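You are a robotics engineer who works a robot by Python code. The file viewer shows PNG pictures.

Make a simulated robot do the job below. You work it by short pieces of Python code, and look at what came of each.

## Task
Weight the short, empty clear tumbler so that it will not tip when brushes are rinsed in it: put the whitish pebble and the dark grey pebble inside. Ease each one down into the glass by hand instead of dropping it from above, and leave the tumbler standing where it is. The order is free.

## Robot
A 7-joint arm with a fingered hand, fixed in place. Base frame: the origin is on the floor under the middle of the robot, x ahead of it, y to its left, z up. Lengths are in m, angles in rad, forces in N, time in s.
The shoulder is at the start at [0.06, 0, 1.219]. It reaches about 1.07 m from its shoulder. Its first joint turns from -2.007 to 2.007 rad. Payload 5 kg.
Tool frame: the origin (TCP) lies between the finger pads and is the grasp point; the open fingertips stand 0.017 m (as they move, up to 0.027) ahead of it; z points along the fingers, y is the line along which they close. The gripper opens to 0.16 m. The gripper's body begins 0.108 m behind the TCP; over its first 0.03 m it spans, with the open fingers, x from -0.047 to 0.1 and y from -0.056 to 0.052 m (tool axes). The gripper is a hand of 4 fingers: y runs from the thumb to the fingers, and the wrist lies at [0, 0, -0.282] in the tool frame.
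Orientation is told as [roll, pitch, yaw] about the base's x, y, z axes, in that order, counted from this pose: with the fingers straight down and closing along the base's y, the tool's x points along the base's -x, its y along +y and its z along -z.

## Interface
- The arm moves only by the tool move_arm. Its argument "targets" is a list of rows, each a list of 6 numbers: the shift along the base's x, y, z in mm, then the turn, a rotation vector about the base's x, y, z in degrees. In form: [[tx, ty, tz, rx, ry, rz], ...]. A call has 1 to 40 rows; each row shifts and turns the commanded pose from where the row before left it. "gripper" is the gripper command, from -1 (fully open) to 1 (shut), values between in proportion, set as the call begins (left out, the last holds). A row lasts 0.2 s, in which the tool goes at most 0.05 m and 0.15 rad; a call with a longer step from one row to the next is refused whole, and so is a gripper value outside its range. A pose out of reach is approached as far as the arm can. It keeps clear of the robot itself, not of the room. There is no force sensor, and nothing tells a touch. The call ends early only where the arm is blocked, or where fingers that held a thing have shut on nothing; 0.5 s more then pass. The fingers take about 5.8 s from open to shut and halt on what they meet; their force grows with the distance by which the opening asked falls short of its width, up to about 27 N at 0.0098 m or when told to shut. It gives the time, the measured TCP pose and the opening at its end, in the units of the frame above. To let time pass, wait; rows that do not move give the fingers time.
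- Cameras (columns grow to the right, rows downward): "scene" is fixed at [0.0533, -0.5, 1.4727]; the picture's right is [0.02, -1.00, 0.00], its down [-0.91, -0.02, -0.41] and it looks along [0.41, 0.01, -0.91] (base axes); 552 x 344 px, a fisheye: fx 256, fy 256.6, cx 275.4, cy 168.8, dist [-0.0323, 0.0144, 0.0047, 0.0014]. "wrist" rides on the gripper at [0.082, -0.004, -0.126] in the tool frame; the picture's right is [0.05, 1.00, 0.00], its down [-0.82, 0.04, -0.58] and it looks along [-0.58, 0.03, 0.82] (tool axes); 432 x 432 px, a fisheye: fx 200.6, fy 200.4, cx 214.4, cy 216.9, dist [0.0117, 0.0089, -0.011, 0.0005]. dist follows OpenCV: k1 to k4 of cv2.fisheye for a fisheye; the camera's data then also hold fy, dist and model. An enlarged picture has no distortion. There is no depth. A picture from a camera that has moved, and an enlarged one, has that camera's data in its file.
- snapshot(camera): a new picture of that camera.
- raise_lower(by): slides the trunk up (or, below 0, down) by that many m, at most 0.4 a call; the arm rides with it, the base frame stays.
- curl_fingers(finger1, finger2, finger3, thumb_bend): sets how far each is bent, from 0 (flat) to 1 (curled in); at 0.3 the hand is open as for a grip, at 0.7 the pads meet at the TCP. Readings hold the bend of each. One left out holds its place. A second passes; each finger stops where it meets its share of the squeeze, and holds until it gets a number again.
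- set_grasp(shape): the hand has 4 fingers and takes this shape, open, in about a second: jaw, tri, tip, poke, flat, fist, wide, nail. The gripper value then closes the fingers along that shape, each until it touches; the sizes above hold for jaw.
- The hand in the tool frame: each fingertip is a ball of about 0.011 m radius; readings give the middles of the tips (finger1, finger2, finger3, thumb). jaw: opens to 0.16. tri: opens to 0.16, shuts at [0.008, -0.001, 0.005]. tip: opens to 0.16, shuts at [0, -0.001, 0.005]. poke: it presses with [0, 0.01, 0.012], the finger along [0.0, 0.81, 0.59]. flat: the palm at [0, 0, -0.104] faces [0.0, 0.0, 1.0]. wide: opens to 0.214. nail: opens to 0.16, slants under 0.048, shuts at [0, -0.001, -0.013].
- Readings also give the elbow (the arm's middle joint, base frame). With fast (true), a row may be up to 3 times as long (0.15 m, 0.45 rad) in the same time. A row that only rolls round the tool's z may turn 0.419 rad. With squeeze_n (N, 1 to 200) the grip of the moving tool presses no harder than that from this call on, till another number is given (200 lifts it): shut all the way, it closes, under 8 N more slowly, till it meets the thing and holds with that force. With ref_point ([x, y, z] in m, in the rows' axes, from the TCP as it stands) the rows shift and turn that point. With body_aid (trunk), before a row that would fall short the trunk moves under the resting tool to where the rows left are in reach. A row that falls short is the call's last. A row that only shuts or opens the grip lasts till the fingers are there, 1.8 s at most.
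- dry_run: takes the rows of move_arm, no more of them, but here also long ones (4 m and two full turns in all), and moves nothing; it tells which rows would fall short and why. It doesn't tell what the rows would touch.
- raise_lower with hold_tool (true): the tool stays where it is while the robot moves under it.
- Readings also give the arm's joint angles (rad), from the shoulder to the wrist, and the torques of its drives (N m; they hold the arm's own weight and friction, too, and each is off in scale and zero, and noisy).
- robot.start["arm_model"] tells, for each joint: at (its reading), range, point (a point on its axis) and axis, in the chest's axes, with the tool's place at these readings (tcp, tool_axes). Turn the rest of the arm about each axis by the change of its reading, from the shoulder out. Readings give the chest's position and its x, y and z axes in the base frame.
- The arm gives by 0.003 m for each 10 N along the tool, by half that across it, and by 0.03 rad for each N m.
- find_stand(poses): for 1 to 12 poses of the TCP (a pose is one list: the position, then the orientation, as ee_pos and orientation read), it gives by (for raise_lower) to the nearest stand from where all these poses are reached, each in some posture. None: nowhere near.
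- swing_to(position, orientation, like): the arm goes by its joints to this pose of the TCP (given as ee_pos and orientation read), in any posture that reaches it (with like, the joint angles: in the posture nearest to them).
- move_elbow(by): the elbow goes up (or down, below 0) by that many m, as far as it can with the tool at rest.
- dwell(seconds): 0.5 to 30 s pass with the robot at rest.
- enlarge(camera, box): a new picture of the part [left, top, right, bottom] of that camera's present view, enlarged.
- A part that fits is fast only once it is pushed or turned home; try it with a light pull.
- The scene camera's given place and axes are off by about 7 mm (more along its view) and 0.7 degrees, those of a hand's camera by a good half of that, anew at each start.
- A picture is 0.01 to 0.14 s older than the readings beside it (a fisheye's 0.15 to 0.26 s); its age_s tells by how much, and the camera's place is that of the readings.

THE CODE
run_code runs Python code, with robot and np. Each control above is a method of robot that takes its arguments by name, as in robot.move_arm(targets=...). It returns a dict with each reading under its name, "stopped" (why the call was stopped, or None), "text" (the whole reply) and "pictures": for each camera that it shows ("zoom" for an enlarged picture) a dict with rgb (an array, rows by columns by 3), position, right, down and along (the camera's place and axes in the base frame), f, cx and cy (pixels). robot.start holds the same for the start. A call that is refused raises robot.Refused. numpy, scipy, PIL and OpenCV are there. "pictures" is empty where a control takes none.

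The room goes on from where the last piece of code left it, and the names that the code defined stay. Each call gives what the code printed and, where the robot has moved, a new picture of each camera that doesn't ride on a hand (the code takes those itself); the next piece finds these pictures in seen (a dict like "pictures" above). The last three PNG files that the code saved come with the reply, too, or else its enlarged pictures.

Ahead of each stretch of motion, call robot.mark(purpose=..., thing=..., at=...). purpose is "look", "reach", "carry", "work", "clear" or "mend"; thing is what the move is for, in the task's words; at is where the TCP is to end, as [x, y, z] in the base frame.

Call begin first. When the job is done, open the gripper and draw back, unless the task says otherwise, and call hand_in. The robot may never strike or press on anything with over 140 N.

Request:
begin()

```text
The code runs in /workdir/runs/start0.
time: 0.0
ee_pos: [0.5948, 0.1711, 1.0566]
orientation: [0.001, 0.001, -0.001]
width: 0.1604
shape: jaw
bend: [0.3, 0.3, 0.3, 0.3]
fingertips: [[0.0304, 0.09, 0.0069], [0.0003, 0.0899, 0.0067], [-0.0305, 0.0902, 0.007], [-0.0001, -0.092, 0.0044]]
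joint angles: [-0.271, 0.501, 0.052, 1.702, -0.328, 1.1, -1.534]
joint torques: [-2.53, -18.24, -0.13, -12.65, 0.03, -0.02, 0.04]
elbow: [0.2698, 0.0633, 1.5376]
trunk travel left (down, up): [-0.828, 0.162]
chest position: [-0.0011, -0.0005, 1.2192]
chest axes: [[1.0, 0.0004, -0.0001], [-0.0004, 1.0, -0.0001], [0.0001, 0.0001, 1.0]]
at 0 s; pictures: scene
```

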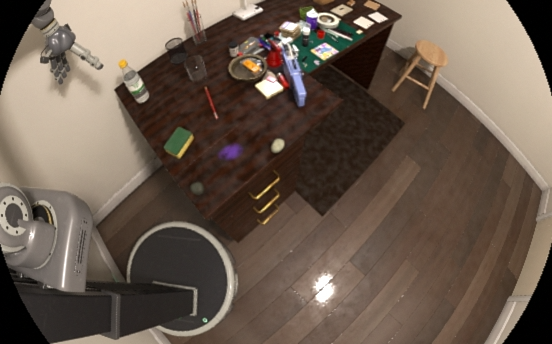

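```python
from PIL import Image
print(robot.start.keys())
print(robot.start['arm_model'])
def sv(p,name,s=1):
    im=Image.fromarray(np.asarray(p['rgb']).astype(np.uint8))
    if s!=1: im=im.resize((int(im.width*s),int(im.height*s)),Image.LANCZOS)
    im.save(name)
def info(p): return {k:(v if k!='rgb' else v.shape) for k,v in p.items()}
S0=robot.start['pictures']['scene']; print(info(S0))
sv(S0,'s0.png',2.5)
r=robot.enlarge(camera='scene',box=[130,10,270,130]); Z1=r['pictures']['zoom']; print(info(Z1)); sv(Z1,'z1.png')
r=robot.enlarge(camera='scene',box=[160,110,300,220]); Z2=r['pictures']['zoom']; print(info(Z2)); sv(Z2,'z2.png')
```

```text
dict_keys(['stopped', 'text', 'time', 'ee_pos', 'orientation', 'width', 'shape', 'bend', 'fingertips', 'joint angles', 'joint torques', 'elbow', 'trunk travel left (down, up)', 'chest position', 'chest axes', 'pictures', 'arm_model'])
{'at': [-0.27035, 0.50091, 0.05166, 1.70239, -0.3276, 1.09956, -1.53484], 'range': [[-1.95477, 1.95477], [-0.31416, 2.70526], [-2.56563, 2.56563], [0.03491, 2.56563], [-2.86234, 2.86234], [-2.86234, 2.86234], [-3.00197, 3.00197]], 'point': [[0.0599, -0.0001, -0.0999], [0.0599, -0.0001, 0.0001], [0.1136, 0.0147, 0.1019], [0.2718, 0.0607, 0.3205], [0.3901, 0.1004, 0.2781], [0.594, 0.1711, 0.1203], [0.594, 0.1712, 0.0503]], 'axis': [[0.0001, 0.0001, -1.0], [-0.2671, 0.9637, 0.0001], [0.4627, 0.1282, 0.8772], [-0.3104, 0.9503, 0.0249], [0.7625, 0.2645, -0.5904], [-0.0312, 0.8657, -0.4997], [0.0001, 0.0006, -1.0]], 'slides': [False, False, False, False, False, False, False], 'tcp': [0.594, 0.1713, -0.1614], 'tool_axes': [[-1.0, -0.0001, -0.0001], [-0.0001, 1.0, 0.0006], [0.0001, 0.0006, -1.0]]}
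{'position': array([ 0.0533, -0.5   ,  1.4727]), 'right': array([ 0.0198, -0.9998,  0.    ]), 'down': array([-0.9131, -0.0181, -0.4072]), 'along': array([ 0.4072,  0.0081, -0.9133]), 'f': 256.0, 'cx': 275.4, 'cy': 168.8, 'fy': 256.6, 'dist': array([-0.0323,  0.0144,  0.0047,  0.0014]), 'model': 'fisheye', 'age_s': 0.19, 'rgb': (344, 552, 3)}
{'position': array([ 0.0533, -0.5   ,  1.4727]), 'right': array([ 0.0198, -0.9998,  0.    ]), 'down': array([-0.9131, -0.0181, -0.4072]), 'along': array([ 0.4072,  0.0081, -0.9133]), 'f': 735.4, 'cx': 567.6, 'cy': 641.4, 'age_s': 0.19, 'rgb': (552, 552, 3)}
{'position': array([ 0.0533, -0.5   ,  1.4727]), 'right': array([ 0.0198, -0.9998,  0.    ]), 'down': array([-0.9131, -0.0181, -0.4072]), 'along': array([ 0.4072,  0.0081, -0.9133]), 'f': 925.6, 'cx': 460.6, 'cy': 291.7, 'age_s': 0.19, 'rgb': (552, 552, 3)}
at 0 s; pictures: s0.png, z1.png, z2.png
```

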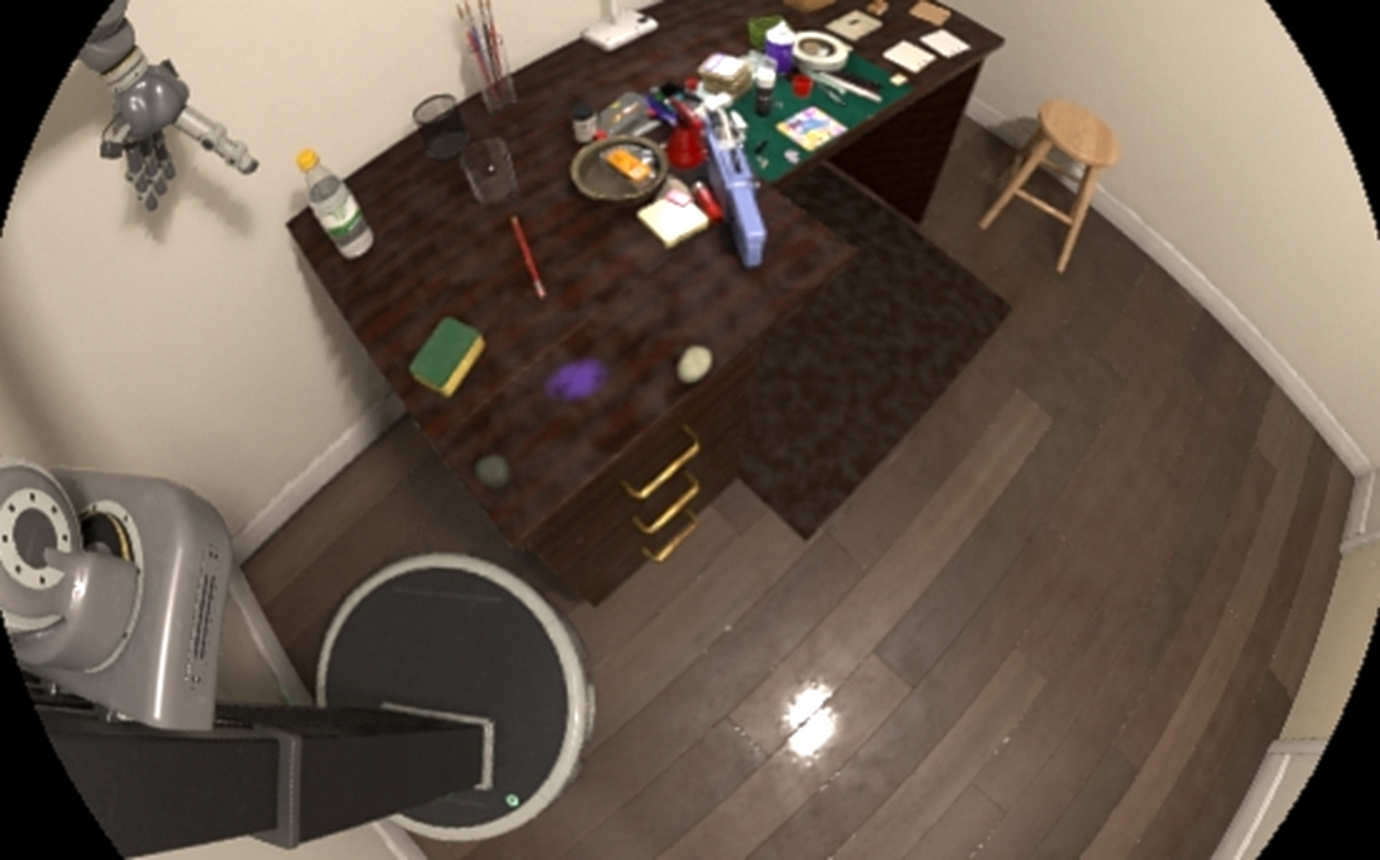

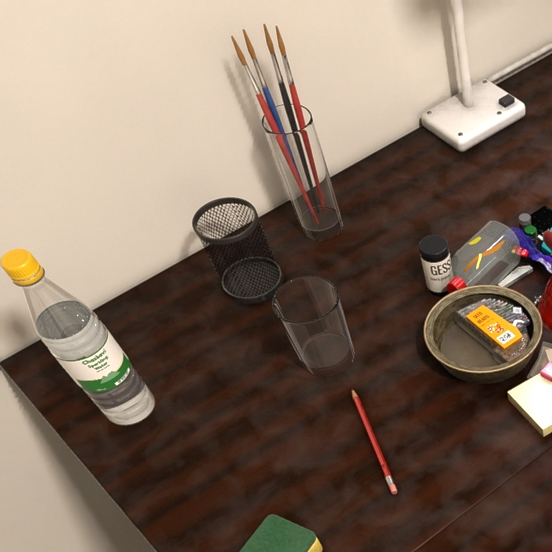

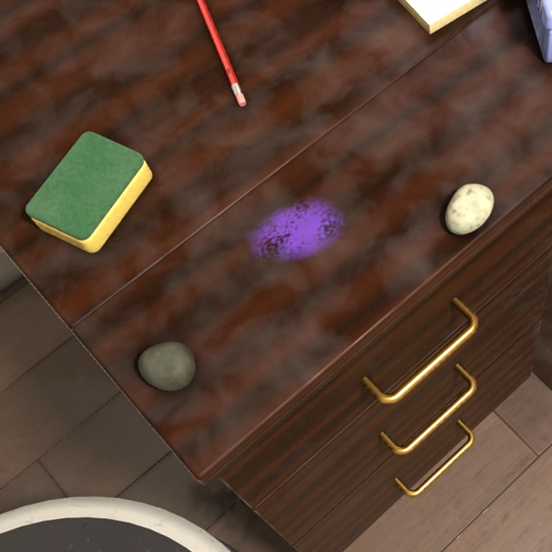

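```python
r=robot.snapshot(camera='wrist'); W0=r['pictures']['wrist']; print(info(W0)); sv(W0,'w0.png',2)
r=robot.enlarge(camera='scene',box=[170,42,222,94]); Z3=r['pictures']['zoom']; print(info(Z3)); sv(Z3,'z3.png',2)
r=robot.enlarge(camera='scene',box=[10,0,130,110]); Z4=r['pictures']['zoom']; print(info(Z4)); sv(Z4,'z4.png',2)
```

```text
{'position': array([0.5107, 0.1678, 1.1808]), 'right': array([-5.160e-02,  9.986e-01, -9.000e-04]), 'down': array([0.815 , 0.0427, 0.5778]), 'along': array([ 0.577 ,  0.0292, -0.8162]), 'f': 200.6, 'cx': 214.4, 'cy': 216.9, 'fy': 200.4, 'dist': array([ 0.0117,  0.0089, -0.011 ,  0.0005]), 'model': 'fisheye', 'age_s': 0.203, 'rgb': (432, 432, 3)}
{'position': array([ 0.0533, -0.5   ,  1.4727]), 'right': array([ 0.0198, -0.9998,  0.    ]), 'down': array([-0.9131, -0.0181, -0.4072]), 'along': array([ 0.4072,  0.0081, -0.9133]), 'f': 1983.7, 'cx': 975.7, 'cy': 1158.5, 'age_s': 0.19, 'rgb': (552, 552, 3)}
{'position': array([ 0.0533, -0.5   ,  1.4727]), 'right': array([ 0.0198, -0.9998,  0.    ]), 'down': array([-0.9131, -0.0181, -0.4072]), 'along': array([ 0.4072,  0.0081, -0.9133]), 'f': 293.9, 'cx': 630.0, 'cy': 630.0, 'age_s': 0.19, 'rgb': (552, 552, 3)}
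at 0 s; pictures: w0.png, z3.png, z4.png
```

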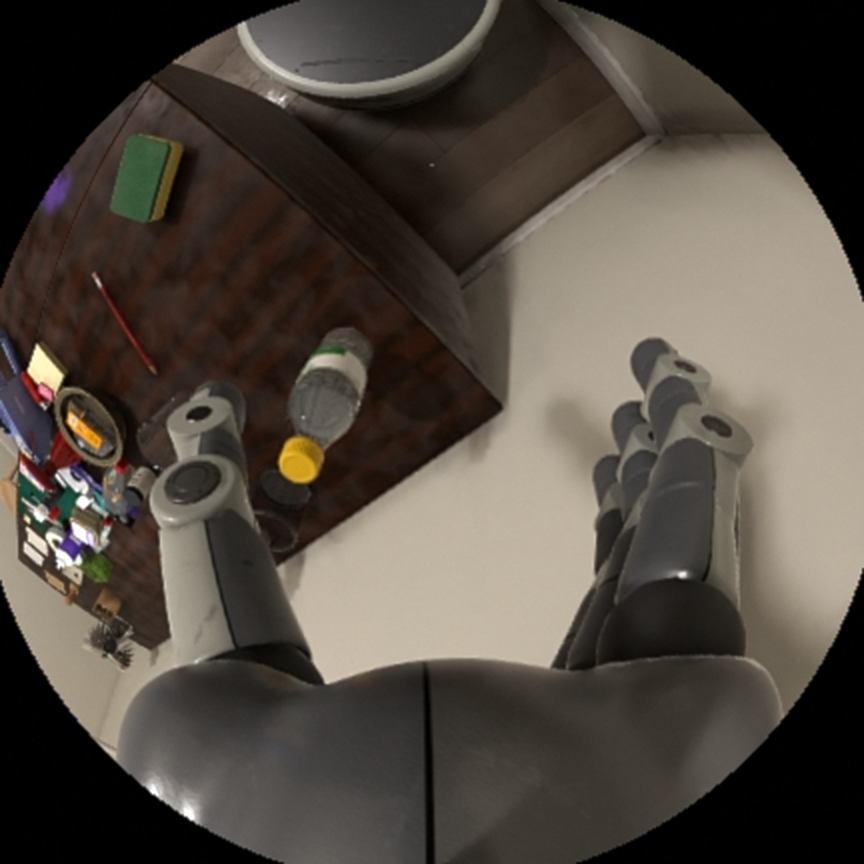

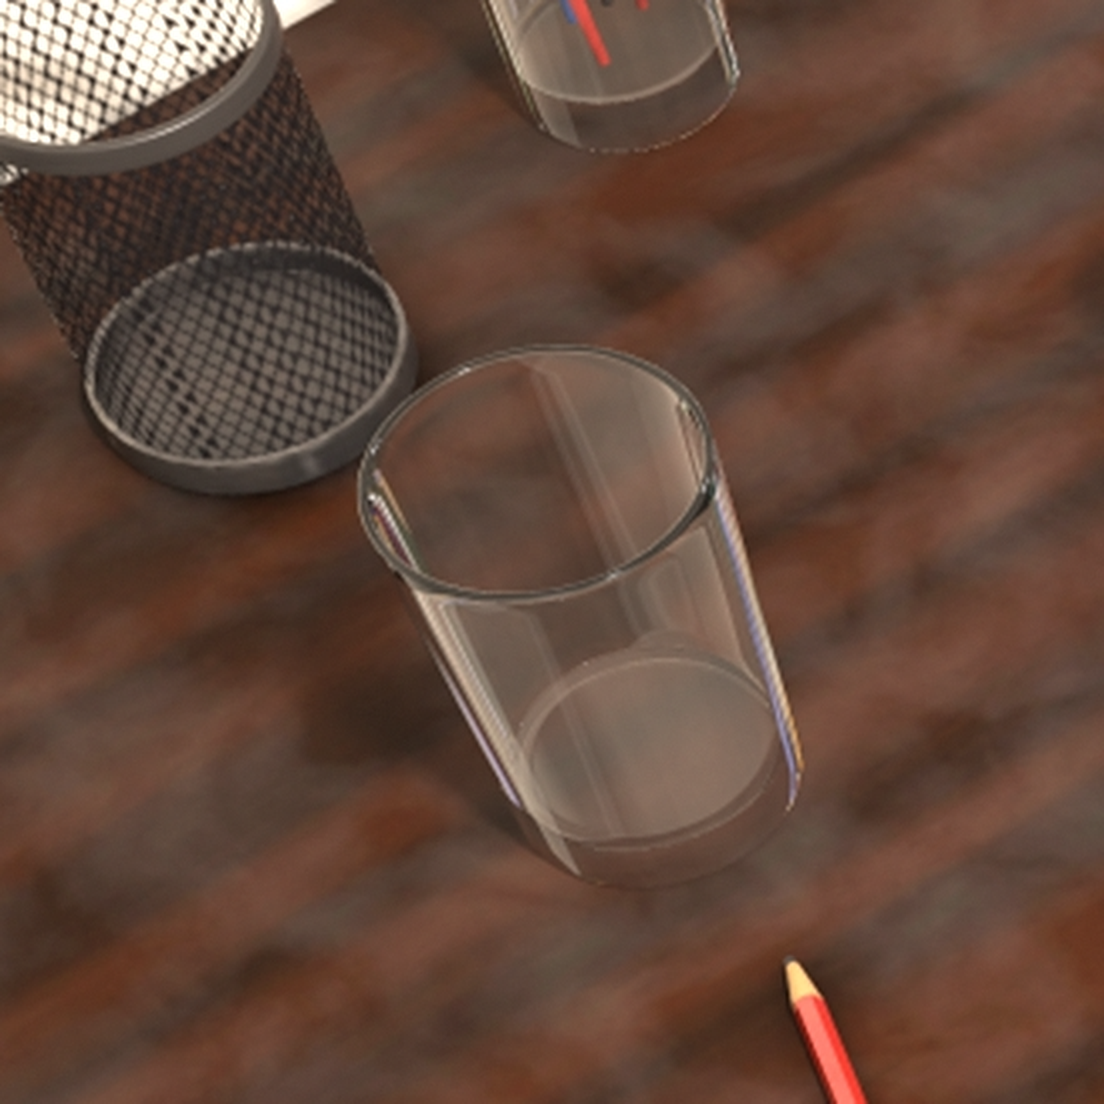

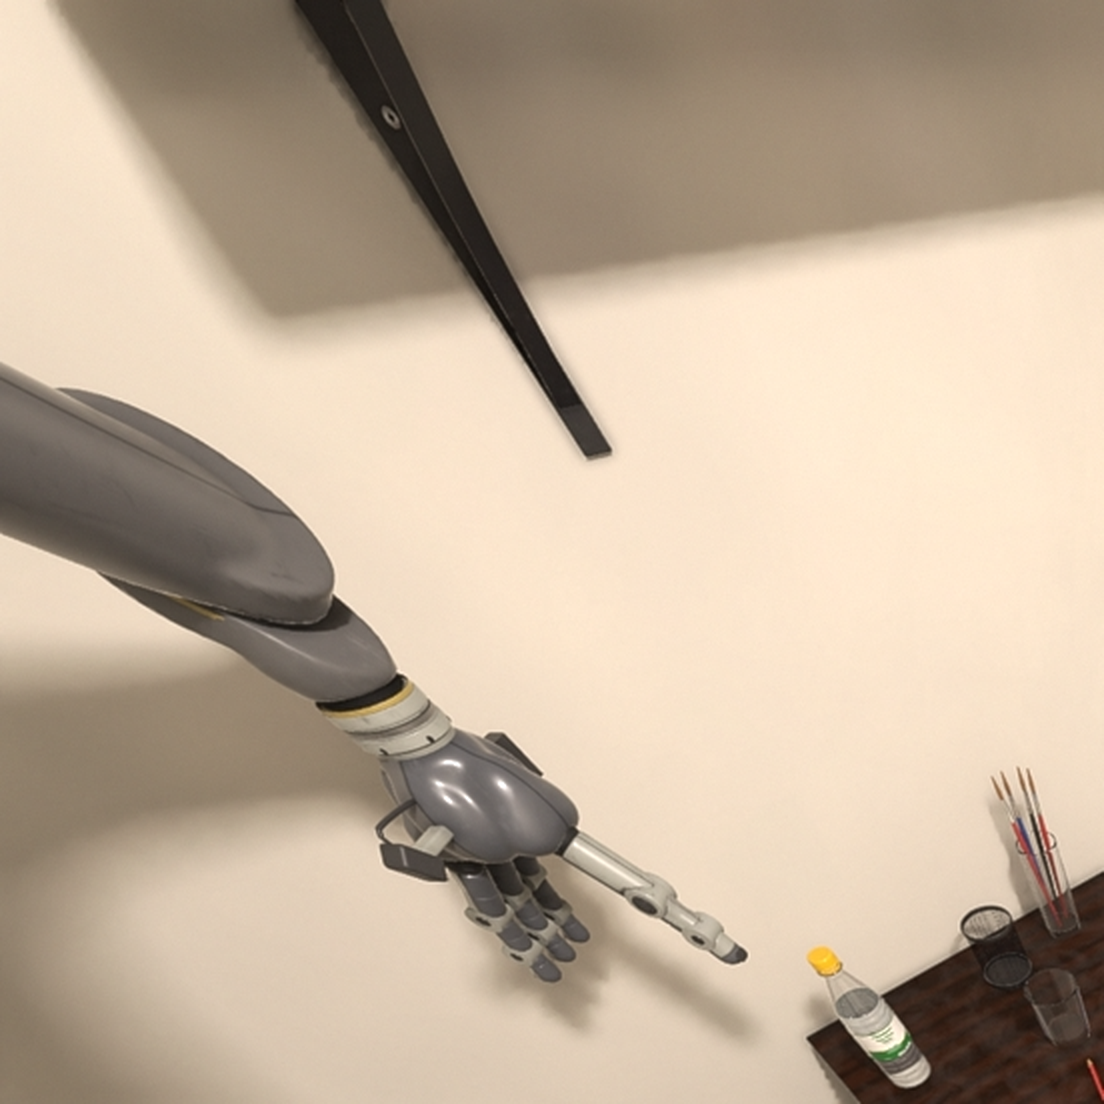

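```python
import cv2
def ray(p,u,v):
    if p.get('model')=='fisheye':
        K=np.array([[p['f'],0,p['cx']],[0,p['fy'],p['cy']],[0,0,1.]])
        x=(u-p['cx'])/p['f']; y=(v-p['cy'])/p['fy']; rd=np.hypot(x,y); th=rd
        k=p['dist']
        for _ in range(50): th=rd/(1+k[0]*th**2+k[1]*th**4+k[2]*th**6+k[3]*th**8)
        d=np.array([np.sin(th)*x/rd,np.sin(th)*y/rd,np.cos(th)])
    else:
        d=np.array([(u-p['cx'])/p['f'],(v-p['cy'])/p['f'],1])
    d=d[0]*p['right']+d[1]*p['down']+d[2]*p['along']
    return np.array(p['position']),d/np.linalg.norm(d)
def proj(p,X):
    X=np.atleast_2d(X)-p['position']
    x=X@p['right'];y=X@p['down'];z=X@p['along']
    if p.get('model')=='fisheye':
        r=np.hypot(x,y); th=np.arctan2(r,z);k=p['dist']
        td=th*(1+k[0]*th**2+k[1]*th**4+k[2]*th**6+k[3]*th**8)
        return np.c_[p['cx']+p['f']*td*x/r,p['cy']+p['fy']*td*y/r]
    return np.c_[p['cx']+p['f']*x/z,p['cy']+p['f']*y/z]
def onz(p,u,v,z):
    o,d=ray(p,u,v); return o+d*(z-o[2])/d[2]
def tri(*rs):
    A=np.zeros((3,3));b=np.zeros(3)
    for o,d in rs:
        M=np.eye(3)-np.outer(d,d);A+=M;b+=M@o
    X=np.linalg.solve(A,b)
    return X.round(4),[round(float(np.linalg.norm(np.cross(X-o,d))),4) for o,d in rs]
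def zoom(cam,box,name,s=2):
    z=robot.enlarge(camera=cam,box=box)['pictures']['zoom']; sv(z,name,s); return z
np.set_printoptions(suppress=True,precision=4)
WZ1=zoom('wrist',[35,120,135,240],'wz1.png'); print(info(WZ1))
WZ2=zoom('wrist',[125,150,265,290],'wz2.png'); print(info(WZ2))
WZ3=zoom('wrist',[40,30,125,120],'wz3.png'); print(info(WZ3))
```

```text
{'position': array([0.5107, 0.1678, 1.1808]), 'right': array([-0.0516,  0.9986, -0.0009]), 'down': array([0.815 , 0.0427, 0.5778]), 'along': array([ 0.577 ,  0.0292, -0.8162]), 'f': 444.7, 'cx': 618.0, 'cy': 347.7, 'age_s': 0.203, 'rgb': (432, 432, 3)}
{'position': array([0.5107, 0.1678, 1.1808]), 'right': array([-0.0516,  0.9986, -0.0009]), 'down': array([0.815 , 0.0427, 0.5778]), 'along': array([ 0.577 ,  0.0292, -0.8162]), 'f': 553.4, 'cx': 279.6, 'cy': 205.4, 'age_s': 0.203, 'rgb': (432, 432, 3)}
{'position': array([0.5107, 0.1678, 1.1808]), 'right': array([-0.0516,  0.9986, -0.0009]), 'down': array([0.815 , 0.0427, 0.5778]), 'along': array([ 0.577 ,  0.0292, -0.8162]), 'f': 265.8, 'cx': 569.9, 'cy': 569.9, 'age_s': 0.203, 'rgb': (432, 432, 3)}
at 0 s; pictures: wz1.png, wz2.png, wz3.png
```

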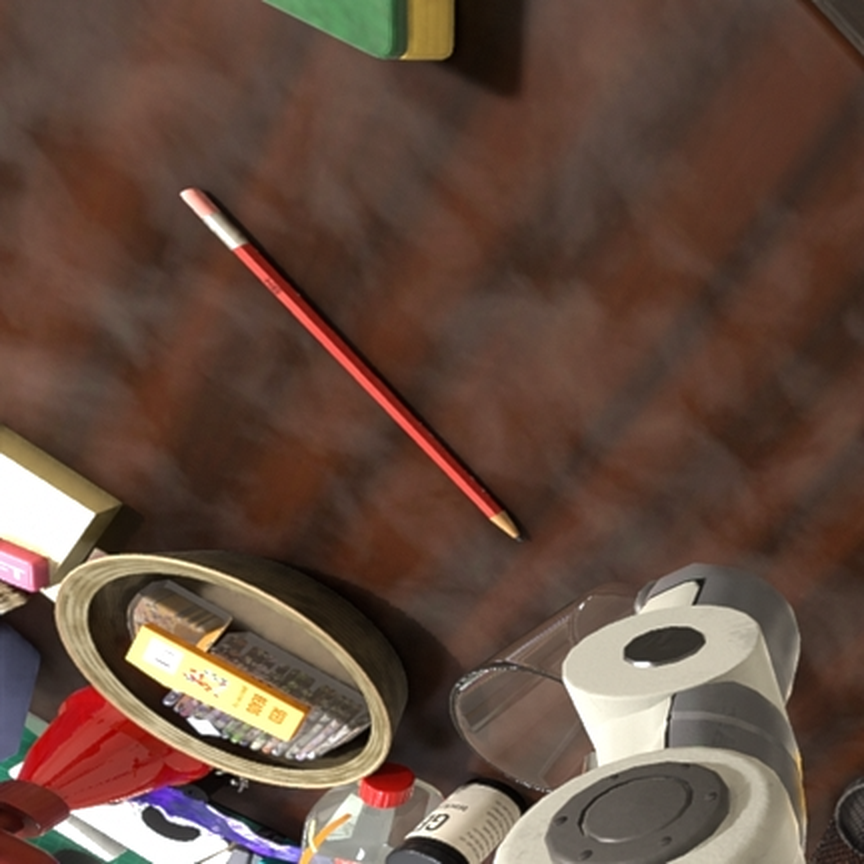

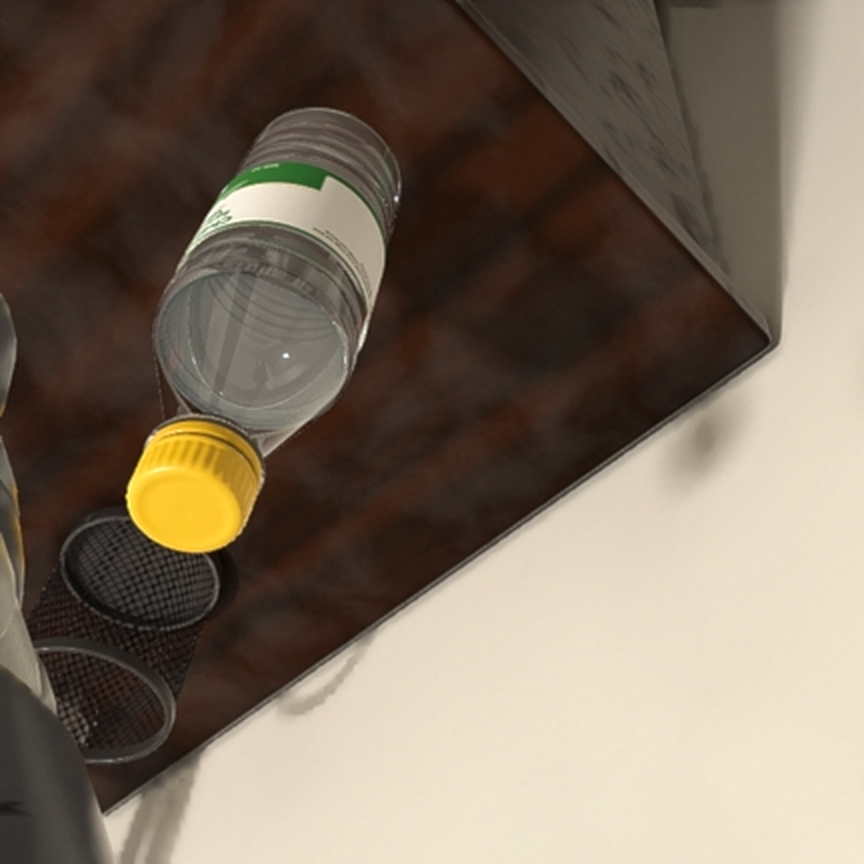

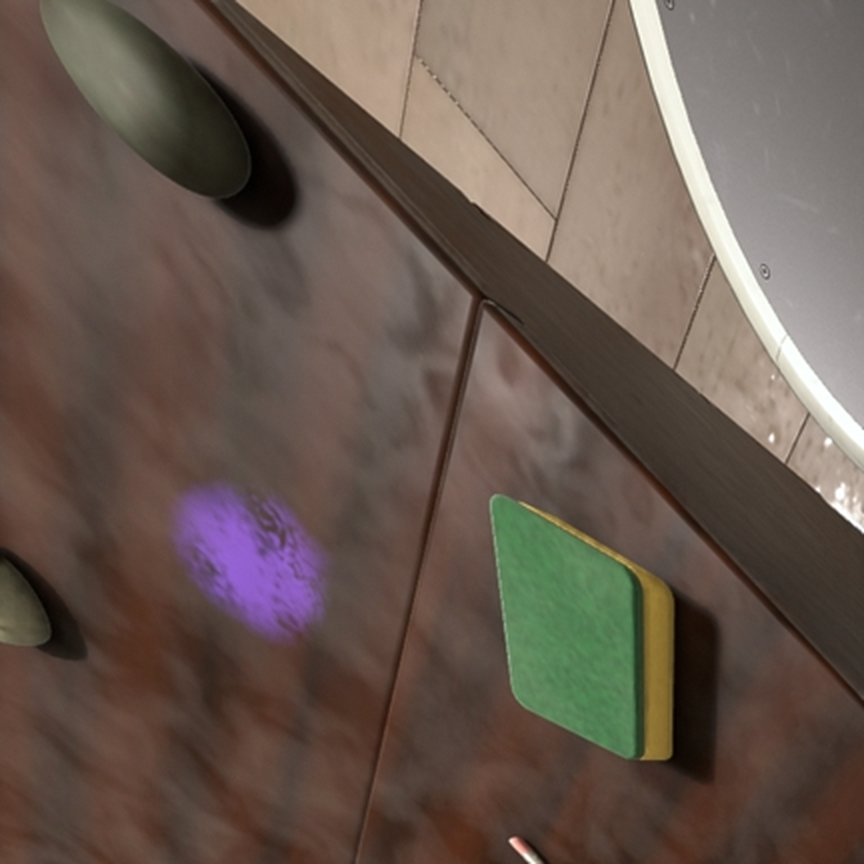

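```python
print('pencil tip',tri(ray(Z3,787/2,957/2),ray(WZ1,523/2,541/2)))
print('pencil end',tri(ray(Z2,243,105),ray(WZ1,187/2,192/2)))
print('stain',tri(ray(Z2,297,230),ray(WZ3,250/2,562/2)))
print('seam',tri(ray(Z2,73,327),ray(WZ3,481/2,299/2)))
print('corner',tri(ray(Z1,-1,361),ray(WZ2,773/2,343/2)))
print('cap',tri(ray(Z1,17,261),ray(WZ2,186/2,507/2)))
print('dark',tri(ray(Z2,167,366),ray(WZ3,150/2,95/2)))
P1=zoom('scene',[180,171,214,205],'p1.png'); P2=zoom('scene',[261,128,295,162],'p2.png'); print(info(P1),info(P2))
Z5=zoom('scene',[60,0,330,100],'z5.png');print(info(Z5))
```

```text
pencil tip (array([ 0.738 , -0.2072,  0.7365]), [0.0038, 0.0038])
pencil end (array([ 0.5757, -0.2829,  0.7389]), [0.0038, 0.0038])
stain (array([ 0.4405, -0.3469,  0.7392]), [0.0026, 0.0026])
seam (array([ 0.343 , -0.1615,  0.7343]), [0.0004, 0.0004])
corner (array([0.7935, 0.2879, 0.7148]), [0.0002, 0.0002])
cap (array([0.7085, 0.0767, 0.9461]), [0.0047, 0.0047])
dark (array([ 0.3047, -0.2535,  0.7506]), [0.0014, 0.0014])
{'position': array([ 0.0533, -0.5   ,  1.4727]), 'right': array([ 0.0198, -0.9998,  0.    ]), 'down': array([-0.9131, -0.0181, -0.4072]), 'along': array([ 0.4072,  0.0081, -0.9133]), 'f': 2059.2, 'cx': 935.6, 'cy': 112.9, 'age_s': 0.19, 'rgb': (552, 552, 3)} {'position': array([ 0.0533, -0.5   ,  1.4727]), 'right': array([ 0.0198, -0.9998,  0.    ]), 'down': array([-0.9131, -0.0181, -0.4072]), 'along': array([ 0.4072,  0.0081, -0.9133]), 'f': 2059.2, 'cx': 254.3, 'cy': 468.8, 'age_s': 0.19, 'rgb': (552, 552, 3)}
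{'position': array([ 0.0533, -0.5   ,  1.4727]), 'right': array([ 0.0198, -0.9998,  0.    ]), 'down': array([-0.9131, -0.0181, -0.4072]), 'along': array([ 0.4072,  0.0081, -0.9133]), 'f': 320.5, 'cx': 468.7, 'cy': 504.1, 'age_s': 0.19, 'rgb': (552, 552, 3)}
at 0 s; pictures: p1.png, p2.png, z5.png
```

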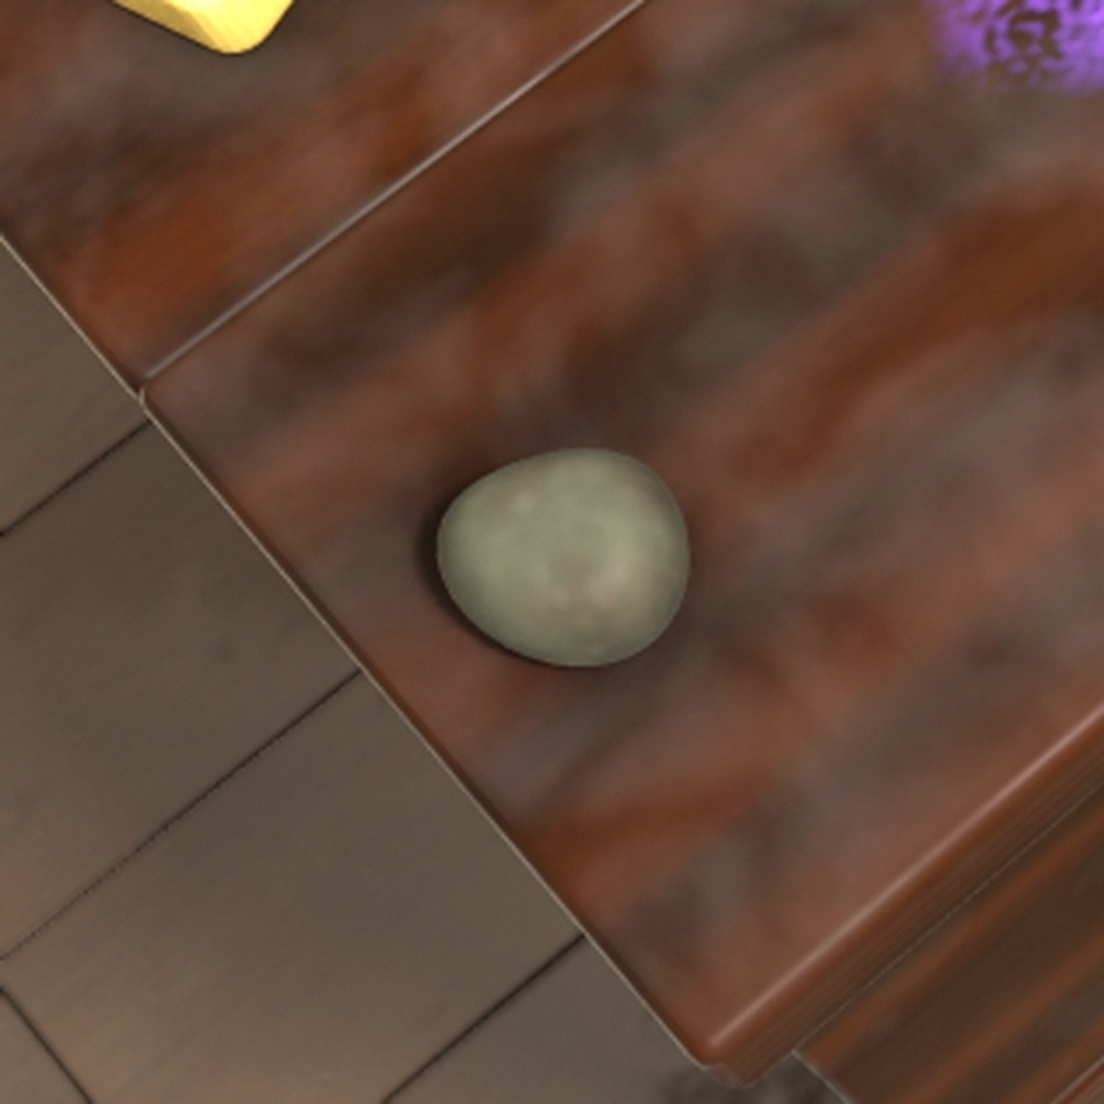

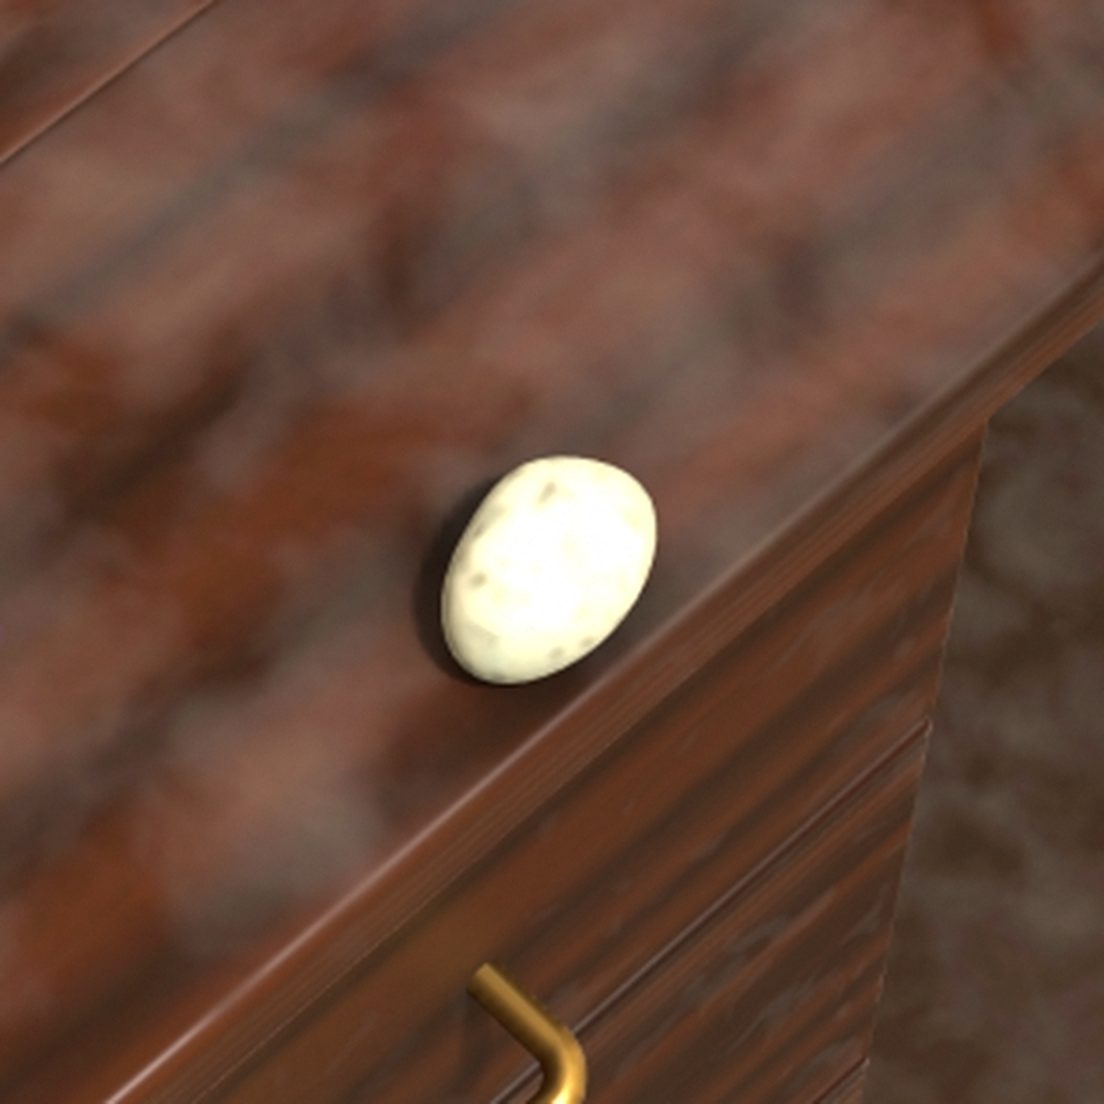

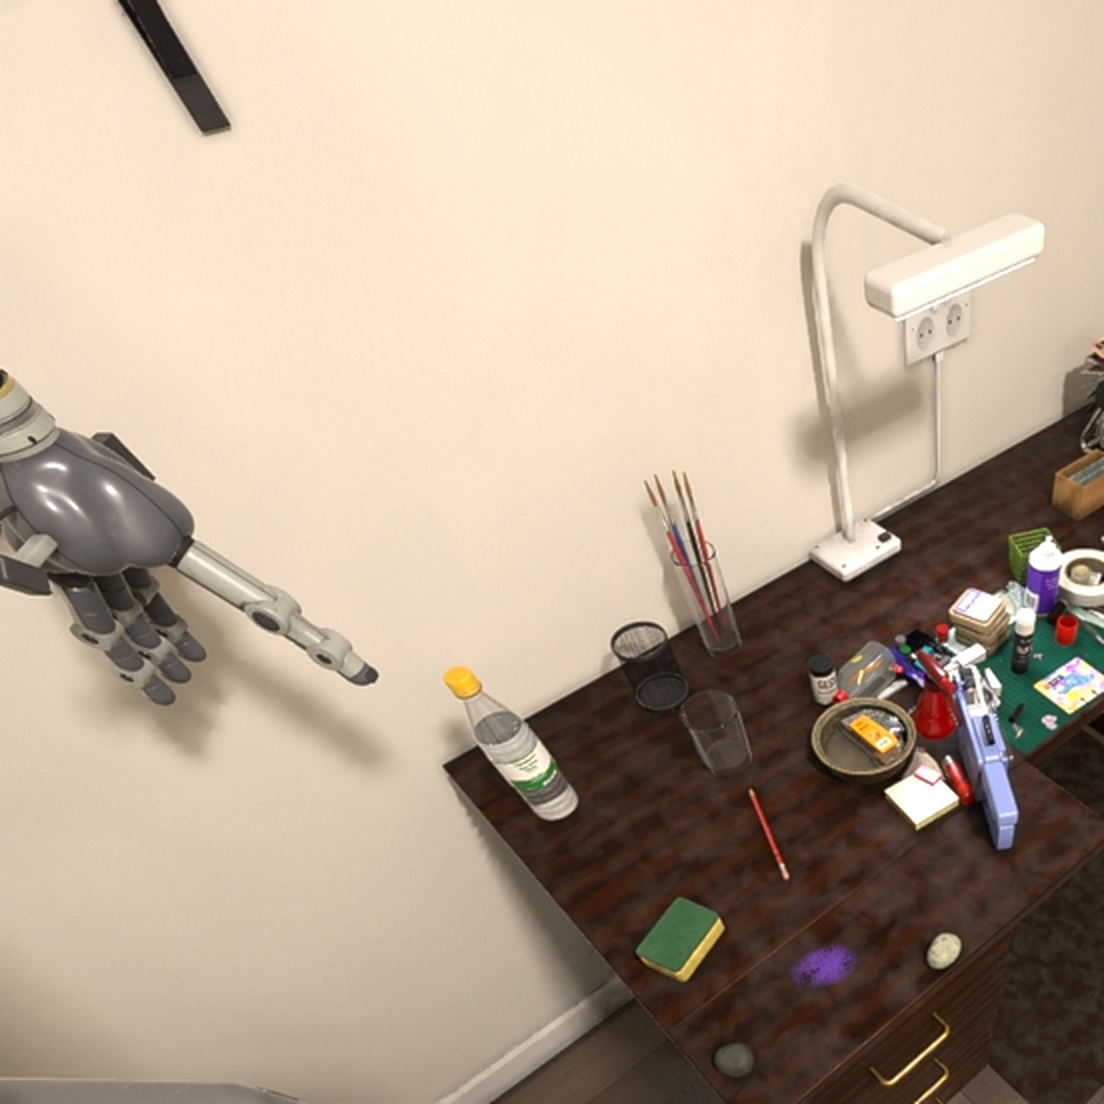

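```python
from scipy.optimize import least_squares
def circ(P):
    P=np.array(P)[:,:2]
    s=least_squares(lambda q:np.linalg.norm(P-q[:2],axis=1)-q[2],[*P.mean(0),0.04]); return s.x,np.abs(s.fun).max()
rim=[(358,500),(375,440),(420,392),(470,364),(560,344),(640,358),(695,400),(719,460),(705,515),(660,557),(600,586),(510,602),(440,593),(385,560)]
base=[(520,812),(560,862),(630,888),(700,878),(760,842),(795,800),(802,770)]
inner=[(530,765),(560,700),(610,668),(670,656),(740,675),(774,725),(750,785),(690,825),(620,839),(560,820)]
for z in (0.73,0.735,0.74): print('base',z,circ([onz(Z3,u/2,v/2,z) for u,v in base]))
for z in (0.74,0.745,0.75,0.755): print('inner',z,circ([onz(Z3,u/2,v/2,z) for u,v in inner]))
for z in (0.82,0.83,0.84,0.85,0.86): print('rim',z,circ([onz(Z3,u/2,v/2,z) for u,v in rim]))
dk=[(437,550),(460,495),(520,460),(590,448),(650,470),(680,515),(690,565),(675,615),(640,650),(580,667),(520,654),(465,615)]
wh=[(442,610),(458,550),(490,490),(530,461),(570,456),(620,468),(650,495),(657,535),(640,590),(600,645),(550,675),(500,685),(460,665)]
for n,p,pts in (('dk',P1,dk),('wh',P2,wh)):
    P=np.array([onz(p,u/2,v/2,0.75) for u,v in pts]); print(n,cv2.fitEllipse((P[:,:2]*1000).astype(np.float32)))
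print('lamp base',onz(Z5,850/2,545/2,0.755),'brush glass',onz(Z5,723/2,642/2,0.735),'mesh',onz(Z5,662/2,693/2,0.735),'bottle',onz(Z5,556/2,803/2,0.735))
for z in (1.1,1.15,1.2): print('lamp head',onz(Z5,870/2,290/2,z))
print(onz(Z5,443/2,767/2,0.735),onz(Z5,810/2,562/2,0.735))
```

```text
base 0.73 (array([ 0.7953, -0.1653,  0.0347]), np.float64(0.000671943527114971))
base 0.735 (array([ 0.7903, -0.1675,  0.0345]), np.float64(0.0006674198732226494))
base 0.74 (array([ 0.7853, -0.1698,  0.0343]), np.float64(0.0006628962194069957))
inner 0.74 (array([ 0.7959, -0.1659,  0.0296]), np.float64(0.0010037656759416744))
inner 0.745 (array([ 0.7909, -0.1682,  0.0293]), np.float64(0.0009969159031492439))
inner 0.75 (array([ 0.7858, -0.1704,  0.0291]), np.float64(0.0009900661303526848))
inner 0.755 (array([ 0.7807, -0.1727,  0.0289]), np.float64(0.0009832163575505572))
rim 0.82 (array([ 0.7968, -0.1643,  0.0405]), np.float64(0.001046056708750659))
rim 0.83 (array([ 0.7854, -0.1694,  0.0399]), np.float64(0.0010300301004530568))
rim 0.84 (array([ 0.774 , -0.1746,  0.0393]), np.float64(0.0010140034922824573))
rim 0.85 (array([ 0.7627, -0.1797,  0.0387]), np.float64(0.0009979768839784228))
rim 0.86 (array([ 0.7513, -0.1848,  0.038 ]), np.float64(0.000981950275779797))
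dk ((303.8384094238281, -253.03564453125), (41.19095993041992, 48.787166595458984), 153.69256591796875)
wh ((457.03302001953125, -499.88079833984375), (38.1170539855957, 56.584651947021484), 63.38156509399414)
lamp base [ 1.2872 -0.3174  0.755 ] brush glass [ 1.0528 -0.1176  0.735 ] mesh [ 0.9303 -0.038   0.735 ] bottle [0.7013 0.0736 0.735 ]
lamp head [ 1.2179 -0.3911  1.1   ]
lamp head [ 1.0617 -0.4057  1.15  ]
lamp head [ 0.9054 -0.4203  1.2   ]
[0.7672 0.2629 0.735 ] [ 1.2701 -0.243   0.735 ]
at 0 s; pictures: none, as the robot has not moved
```

```python
from scipy.spatial.transform import Rotation as Rot
R0=np.diag([-1.,1,-1])
def Rof(o): return Rot.from_euler('xyz',o).as_matrix()@R0
def oof(R): return Rot.from_matrix(R@R0).as_euler('xyz')
def tool(az,t):
    az,t=np.radians([az,t]); h=np.array([np.cos(az),np.sin(az),0]);Z=np.array([0,0,1.])
    z=np.sin(t)*h-np.cos(t)*Z; x=np.cos(t)*h+np.sin(t)*Z
    return np.c_[x,np.cross(z,x),z]
cmd={'p':np.array(robot.start['ee_pos']),'R':R0.copy()}
def rows_from(poses,p=None,R=None):
    p=cmd['p'] if p is None else p; R=cmd['R'] if R is None else R; out=[]
    for q,Q in poses:
        out.append([*((q-p)*1000),*np.degrees(Rot.from_matrix(Q@R.T).as_rotvec())]); p,R=q,Q
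    return [[float(v) for v in r] for r in out]
seq=[(np.array([0.43,-0.485,0.87]),tool(153,-30)),(np.array([0.435,-0.49,0.76]),tool(153,-42)),(np.array([0.45,-0.48,0.82]),tool(153,-42)),
(np.array([0.79,-0.17,0.92]),tool(60,35)),(np.array([0.79,-0.17,0.83]),tool(60,35)),(np.array([0.79,-0.17,0.9]),tool(60,35)),
(np.array([0.31,-0.23,0.85]),tool(80,-42)),(np.array([0.31,-0.23,0.76]),tool(80,-42)),(np.array([0.79,-0.17,0.92]),tool(60,35))]
print(robot.dry_run(targets=rows_from(seq))['text'])
views=[]
def grab(boxes,rd,tag):
    v={'tag':tag,'rd':{k:rd[k] for k in ('ee_pos','orientation','fingertips','width','joint angles')},'full':robot.snapshot(camera='wrist')['pictures']['wrist'],
       'z':[robot.enlarge(camera='wrist',box=[int(x) for x in b])['pictures']['zoom'] for b in boxes]}
    views.append(v); return v
v=grab([[35,120,105,190],[90,100,160,170],[60,60,130,130],[150,140,230,220],[10,100,70,170]],robot.start,'start')
SZ=[robot.enlarge(camera='scene',box=[x,y,x+70,y+70])['pictures']['zoom'] for x,y in [(130,70),(180,50),(160,110),(210,90),(170,150),(225,125),(260,95)]]
print([z['f'] for z in SZ],[z['f'] for z in v['z']])
Z6=zoom('scene',[0,0,200,60],'z6.png');print(info(Z6))
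```

```text
every row is in reach
fingertips at the last pose, as now bent (base frame): [[0.881, -0.19, 0.932], [0.869, -0.211, 0.915], [0.857, -0.232, 0.898], [0.711, -0.122, 0.917]]
[1441.4, 1625.7, 1735.3, 1890.0, 1798.8, 1976.4, 1923.7] [552.1, 805.8, 497.3, 995.4, 232.8]
{'position': array([ 0.0533, -0.5   ,  1.4727]), 'right': array([ 0.0198, -0.9998,  0.    ]), 'down': array([-0.9131, -0.0181, -0.4072]), 'along': array([ 0.4072,  0.0081, -0.9133]), 'f': 303.7, 'cx': 651.1, 'cy': 651.1, 'age_s': 0.19, 'rgb': (552, 552, 3)}
at 0 s; pictures: scene, z6.png
```

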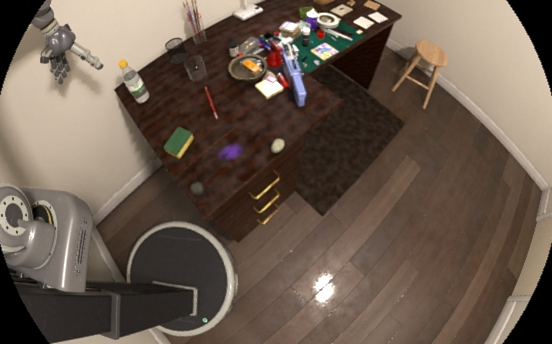

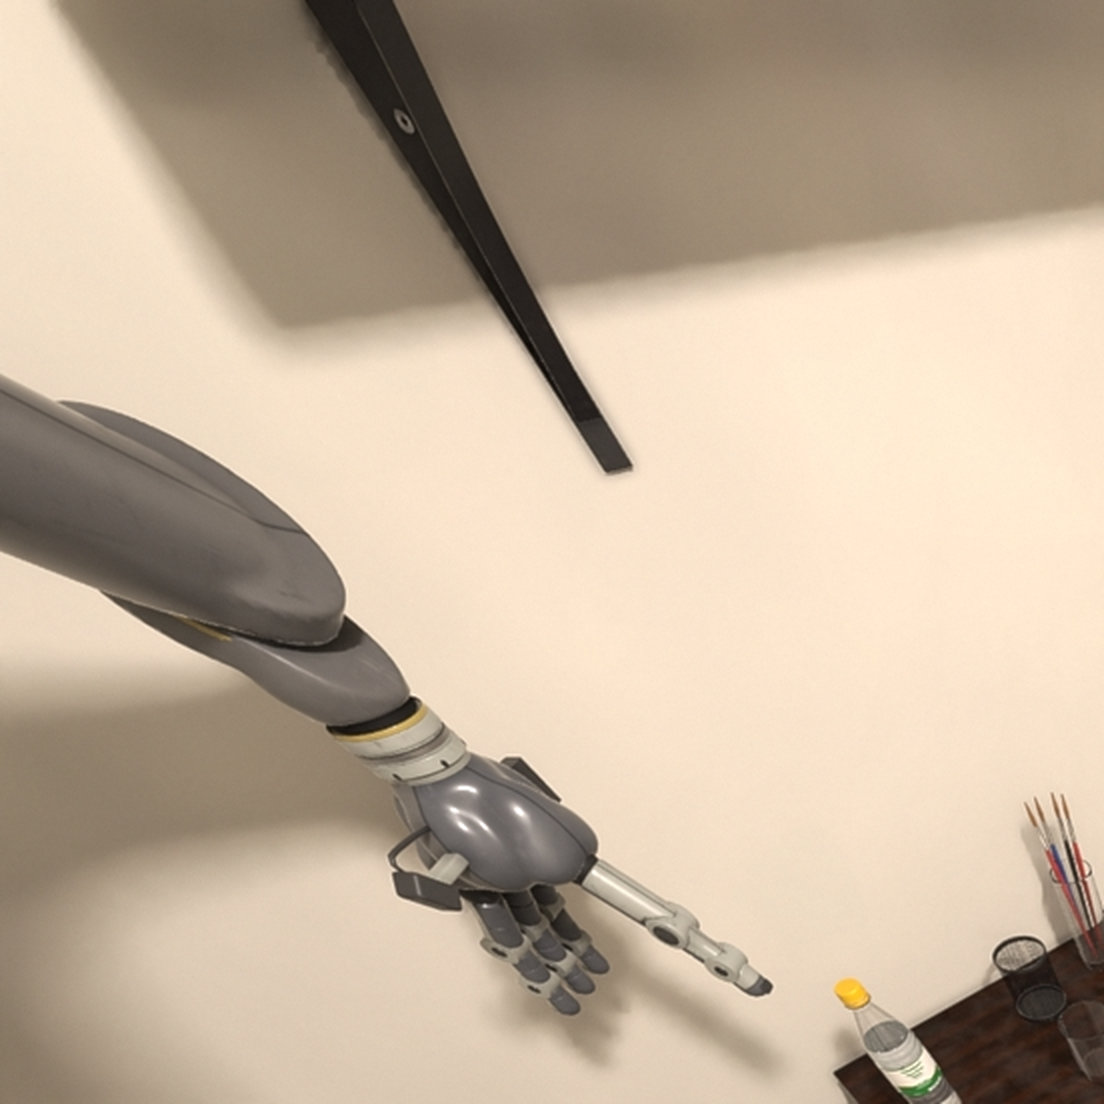

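```python
from scipy.interpolate import PchipInterpolator
cmd['az']=180.;cmd['t']=0.
def plan(wps,v=0.035,w=6.0,ease=True):
    # wps: list of (x,y,z,az,tilt); smooth path, v m per row, w deg per row at most
    W=np.array([[*cmd['p'],cmd['az'],cmd['t']]]+[list(x) for x in wps],float)
    cost=lambda D:np.maximum(np.linalg.norm(D[:,:3],axis=1)/v,np.linalg.norm(D[:,3:],axis=1)/w)+1e-9
    s=np.r_[0,np.cumsum(cost(np.diff(W,axis=0)))]
    F=PchipInterpolator(s,W)(np.linspace(0,s[-1],600))
    s=np.r_[0,np.cumsum(cost(np.diff(F,axis=0)))]
    n=1
    while True:
        sp=np.ones(n)
        if ease: sp=np.minimum(1,np.minimum(np.arange(1,n+1),np.arange(n,0,-1))/2.5)
        if sp.sum()>=s[-1]: break
        n+=1
    ss=np.cumsum(sp)/sp.sum()*s[-1]
    return np.array([[np.interp(x,s,F[:,k]) for k in range(5)] for x in ss])
def show(r):
    print({k:r.get(k) for k in ('stopped','time','ee_pos','orientation','width','bend','fingertips','joint angles','elbow','chest position')})
def run(P,**kw):
    global last
    poses=[(q[:3],tool(q[3],q[4])) for q in P]
    r=robot.move_arm(targets=rows_from(poses),**kw)
    cmd.update(p=P[-1][:3].copy(),R=poses[-1][1],az=P[-1][3],t=P[-1][4]); last=r; show(r)
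    print('err mm',(np.array(r['ee_pos'])-cmd['p'])*1000,'deg',np.degrees(Rot.from_matrix(Rof(r['orientation'])@cmd['R'].T).as_rotvec()))
    return r
def box(p,X,h):
    u,v=proj(p,X)[0]; H,Wd=p['rgb'].shape[:2]
    u=np.clip(u,h,Wd-h); v=np.clip(v,h,H-h)
    return [int(u-h),int(v-h),int(u+h),int(v+h)]
robot.mark(purpose='reach',thing='whitish pebble',at=[0.435,-0.489,0.76])
r=robot.set_grasp(shape='tip'); show(r)
r=run(plan([(0.52,-0.17,0.99,166,-8)],v=0.04),gripper=0.25)
Wf=robot.snapshot(camera='wrist')['pictures']['wrist']
v=grab([box(Wf,[0.79,-0.167,0.78],40),box(Wf,[0.457,-0.5,0.75],30),box(Wf,[0.304,-0.253,0.75],30),box(Wf,[0.6,-0.2,0.735],50),box(Wf,[0.48,-0.3,0.735],50),box(Wf,[0.6,0,0.735],50)],r,'mid')
sv(Wf,'a.png',2); sv(v['z'][0],'b.png',2); sv(v['z'][2],'c.png',2)
```

```text
{'stopped': None, 'time': 0.9, 'ee_pos': [0.5949, 0.1708, 1.0566], 'orientation': [0.001, 0.001, -0.001], 'width': 0.1604, 'bend': [0.03, 0.3, 0.03, 0.25], 'fingertips': [[0.0305, 0.1228, -0.0138], [0.0003, 0.0899, 0.0067], [-0.0301, 0.1228, -0.0142], [0.0003, -0.0926, 0.0035]], 'joint angles': [-0.271, 0.501, 0.052, 1.702, -0.328, 1.1, -1.534], 'elbow': [0.2698, 0.0633, 1.5376], 'chest position': [-0.0011, -0.0005, 1.2192]}
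{'stopped': None, 'time': 3.6, 'ee_pos': [0.5184, -0.171, 0.992], 'orientation': [0.001, -0.14, -0.241], 'width': 0.0611, 'bend': [0.02, 0.55, 0.02, 0.55], 'fingertips': [[0.0299, 0.1234, -0.0145], [0.0004, 0.0399, 0.0064], [-0.0309, 0.1241, -0.0147], [0.0006, -0.0424, 0.0036]], 'joint angles': [0.337, 0.389, -0.033, 2.112, -0.082, 0.583, -1.902], 'elbow': [0.2318, -0.0625, 1.5592], 'chest position': [-0.0012, -0.0007, 1.2192]}
err mm [-1.6 -1.   2. ] deg [ 0.0499 -0.0344  0.1997]
at 4 s; pictures: scene, a.png, b.png, c.png
```

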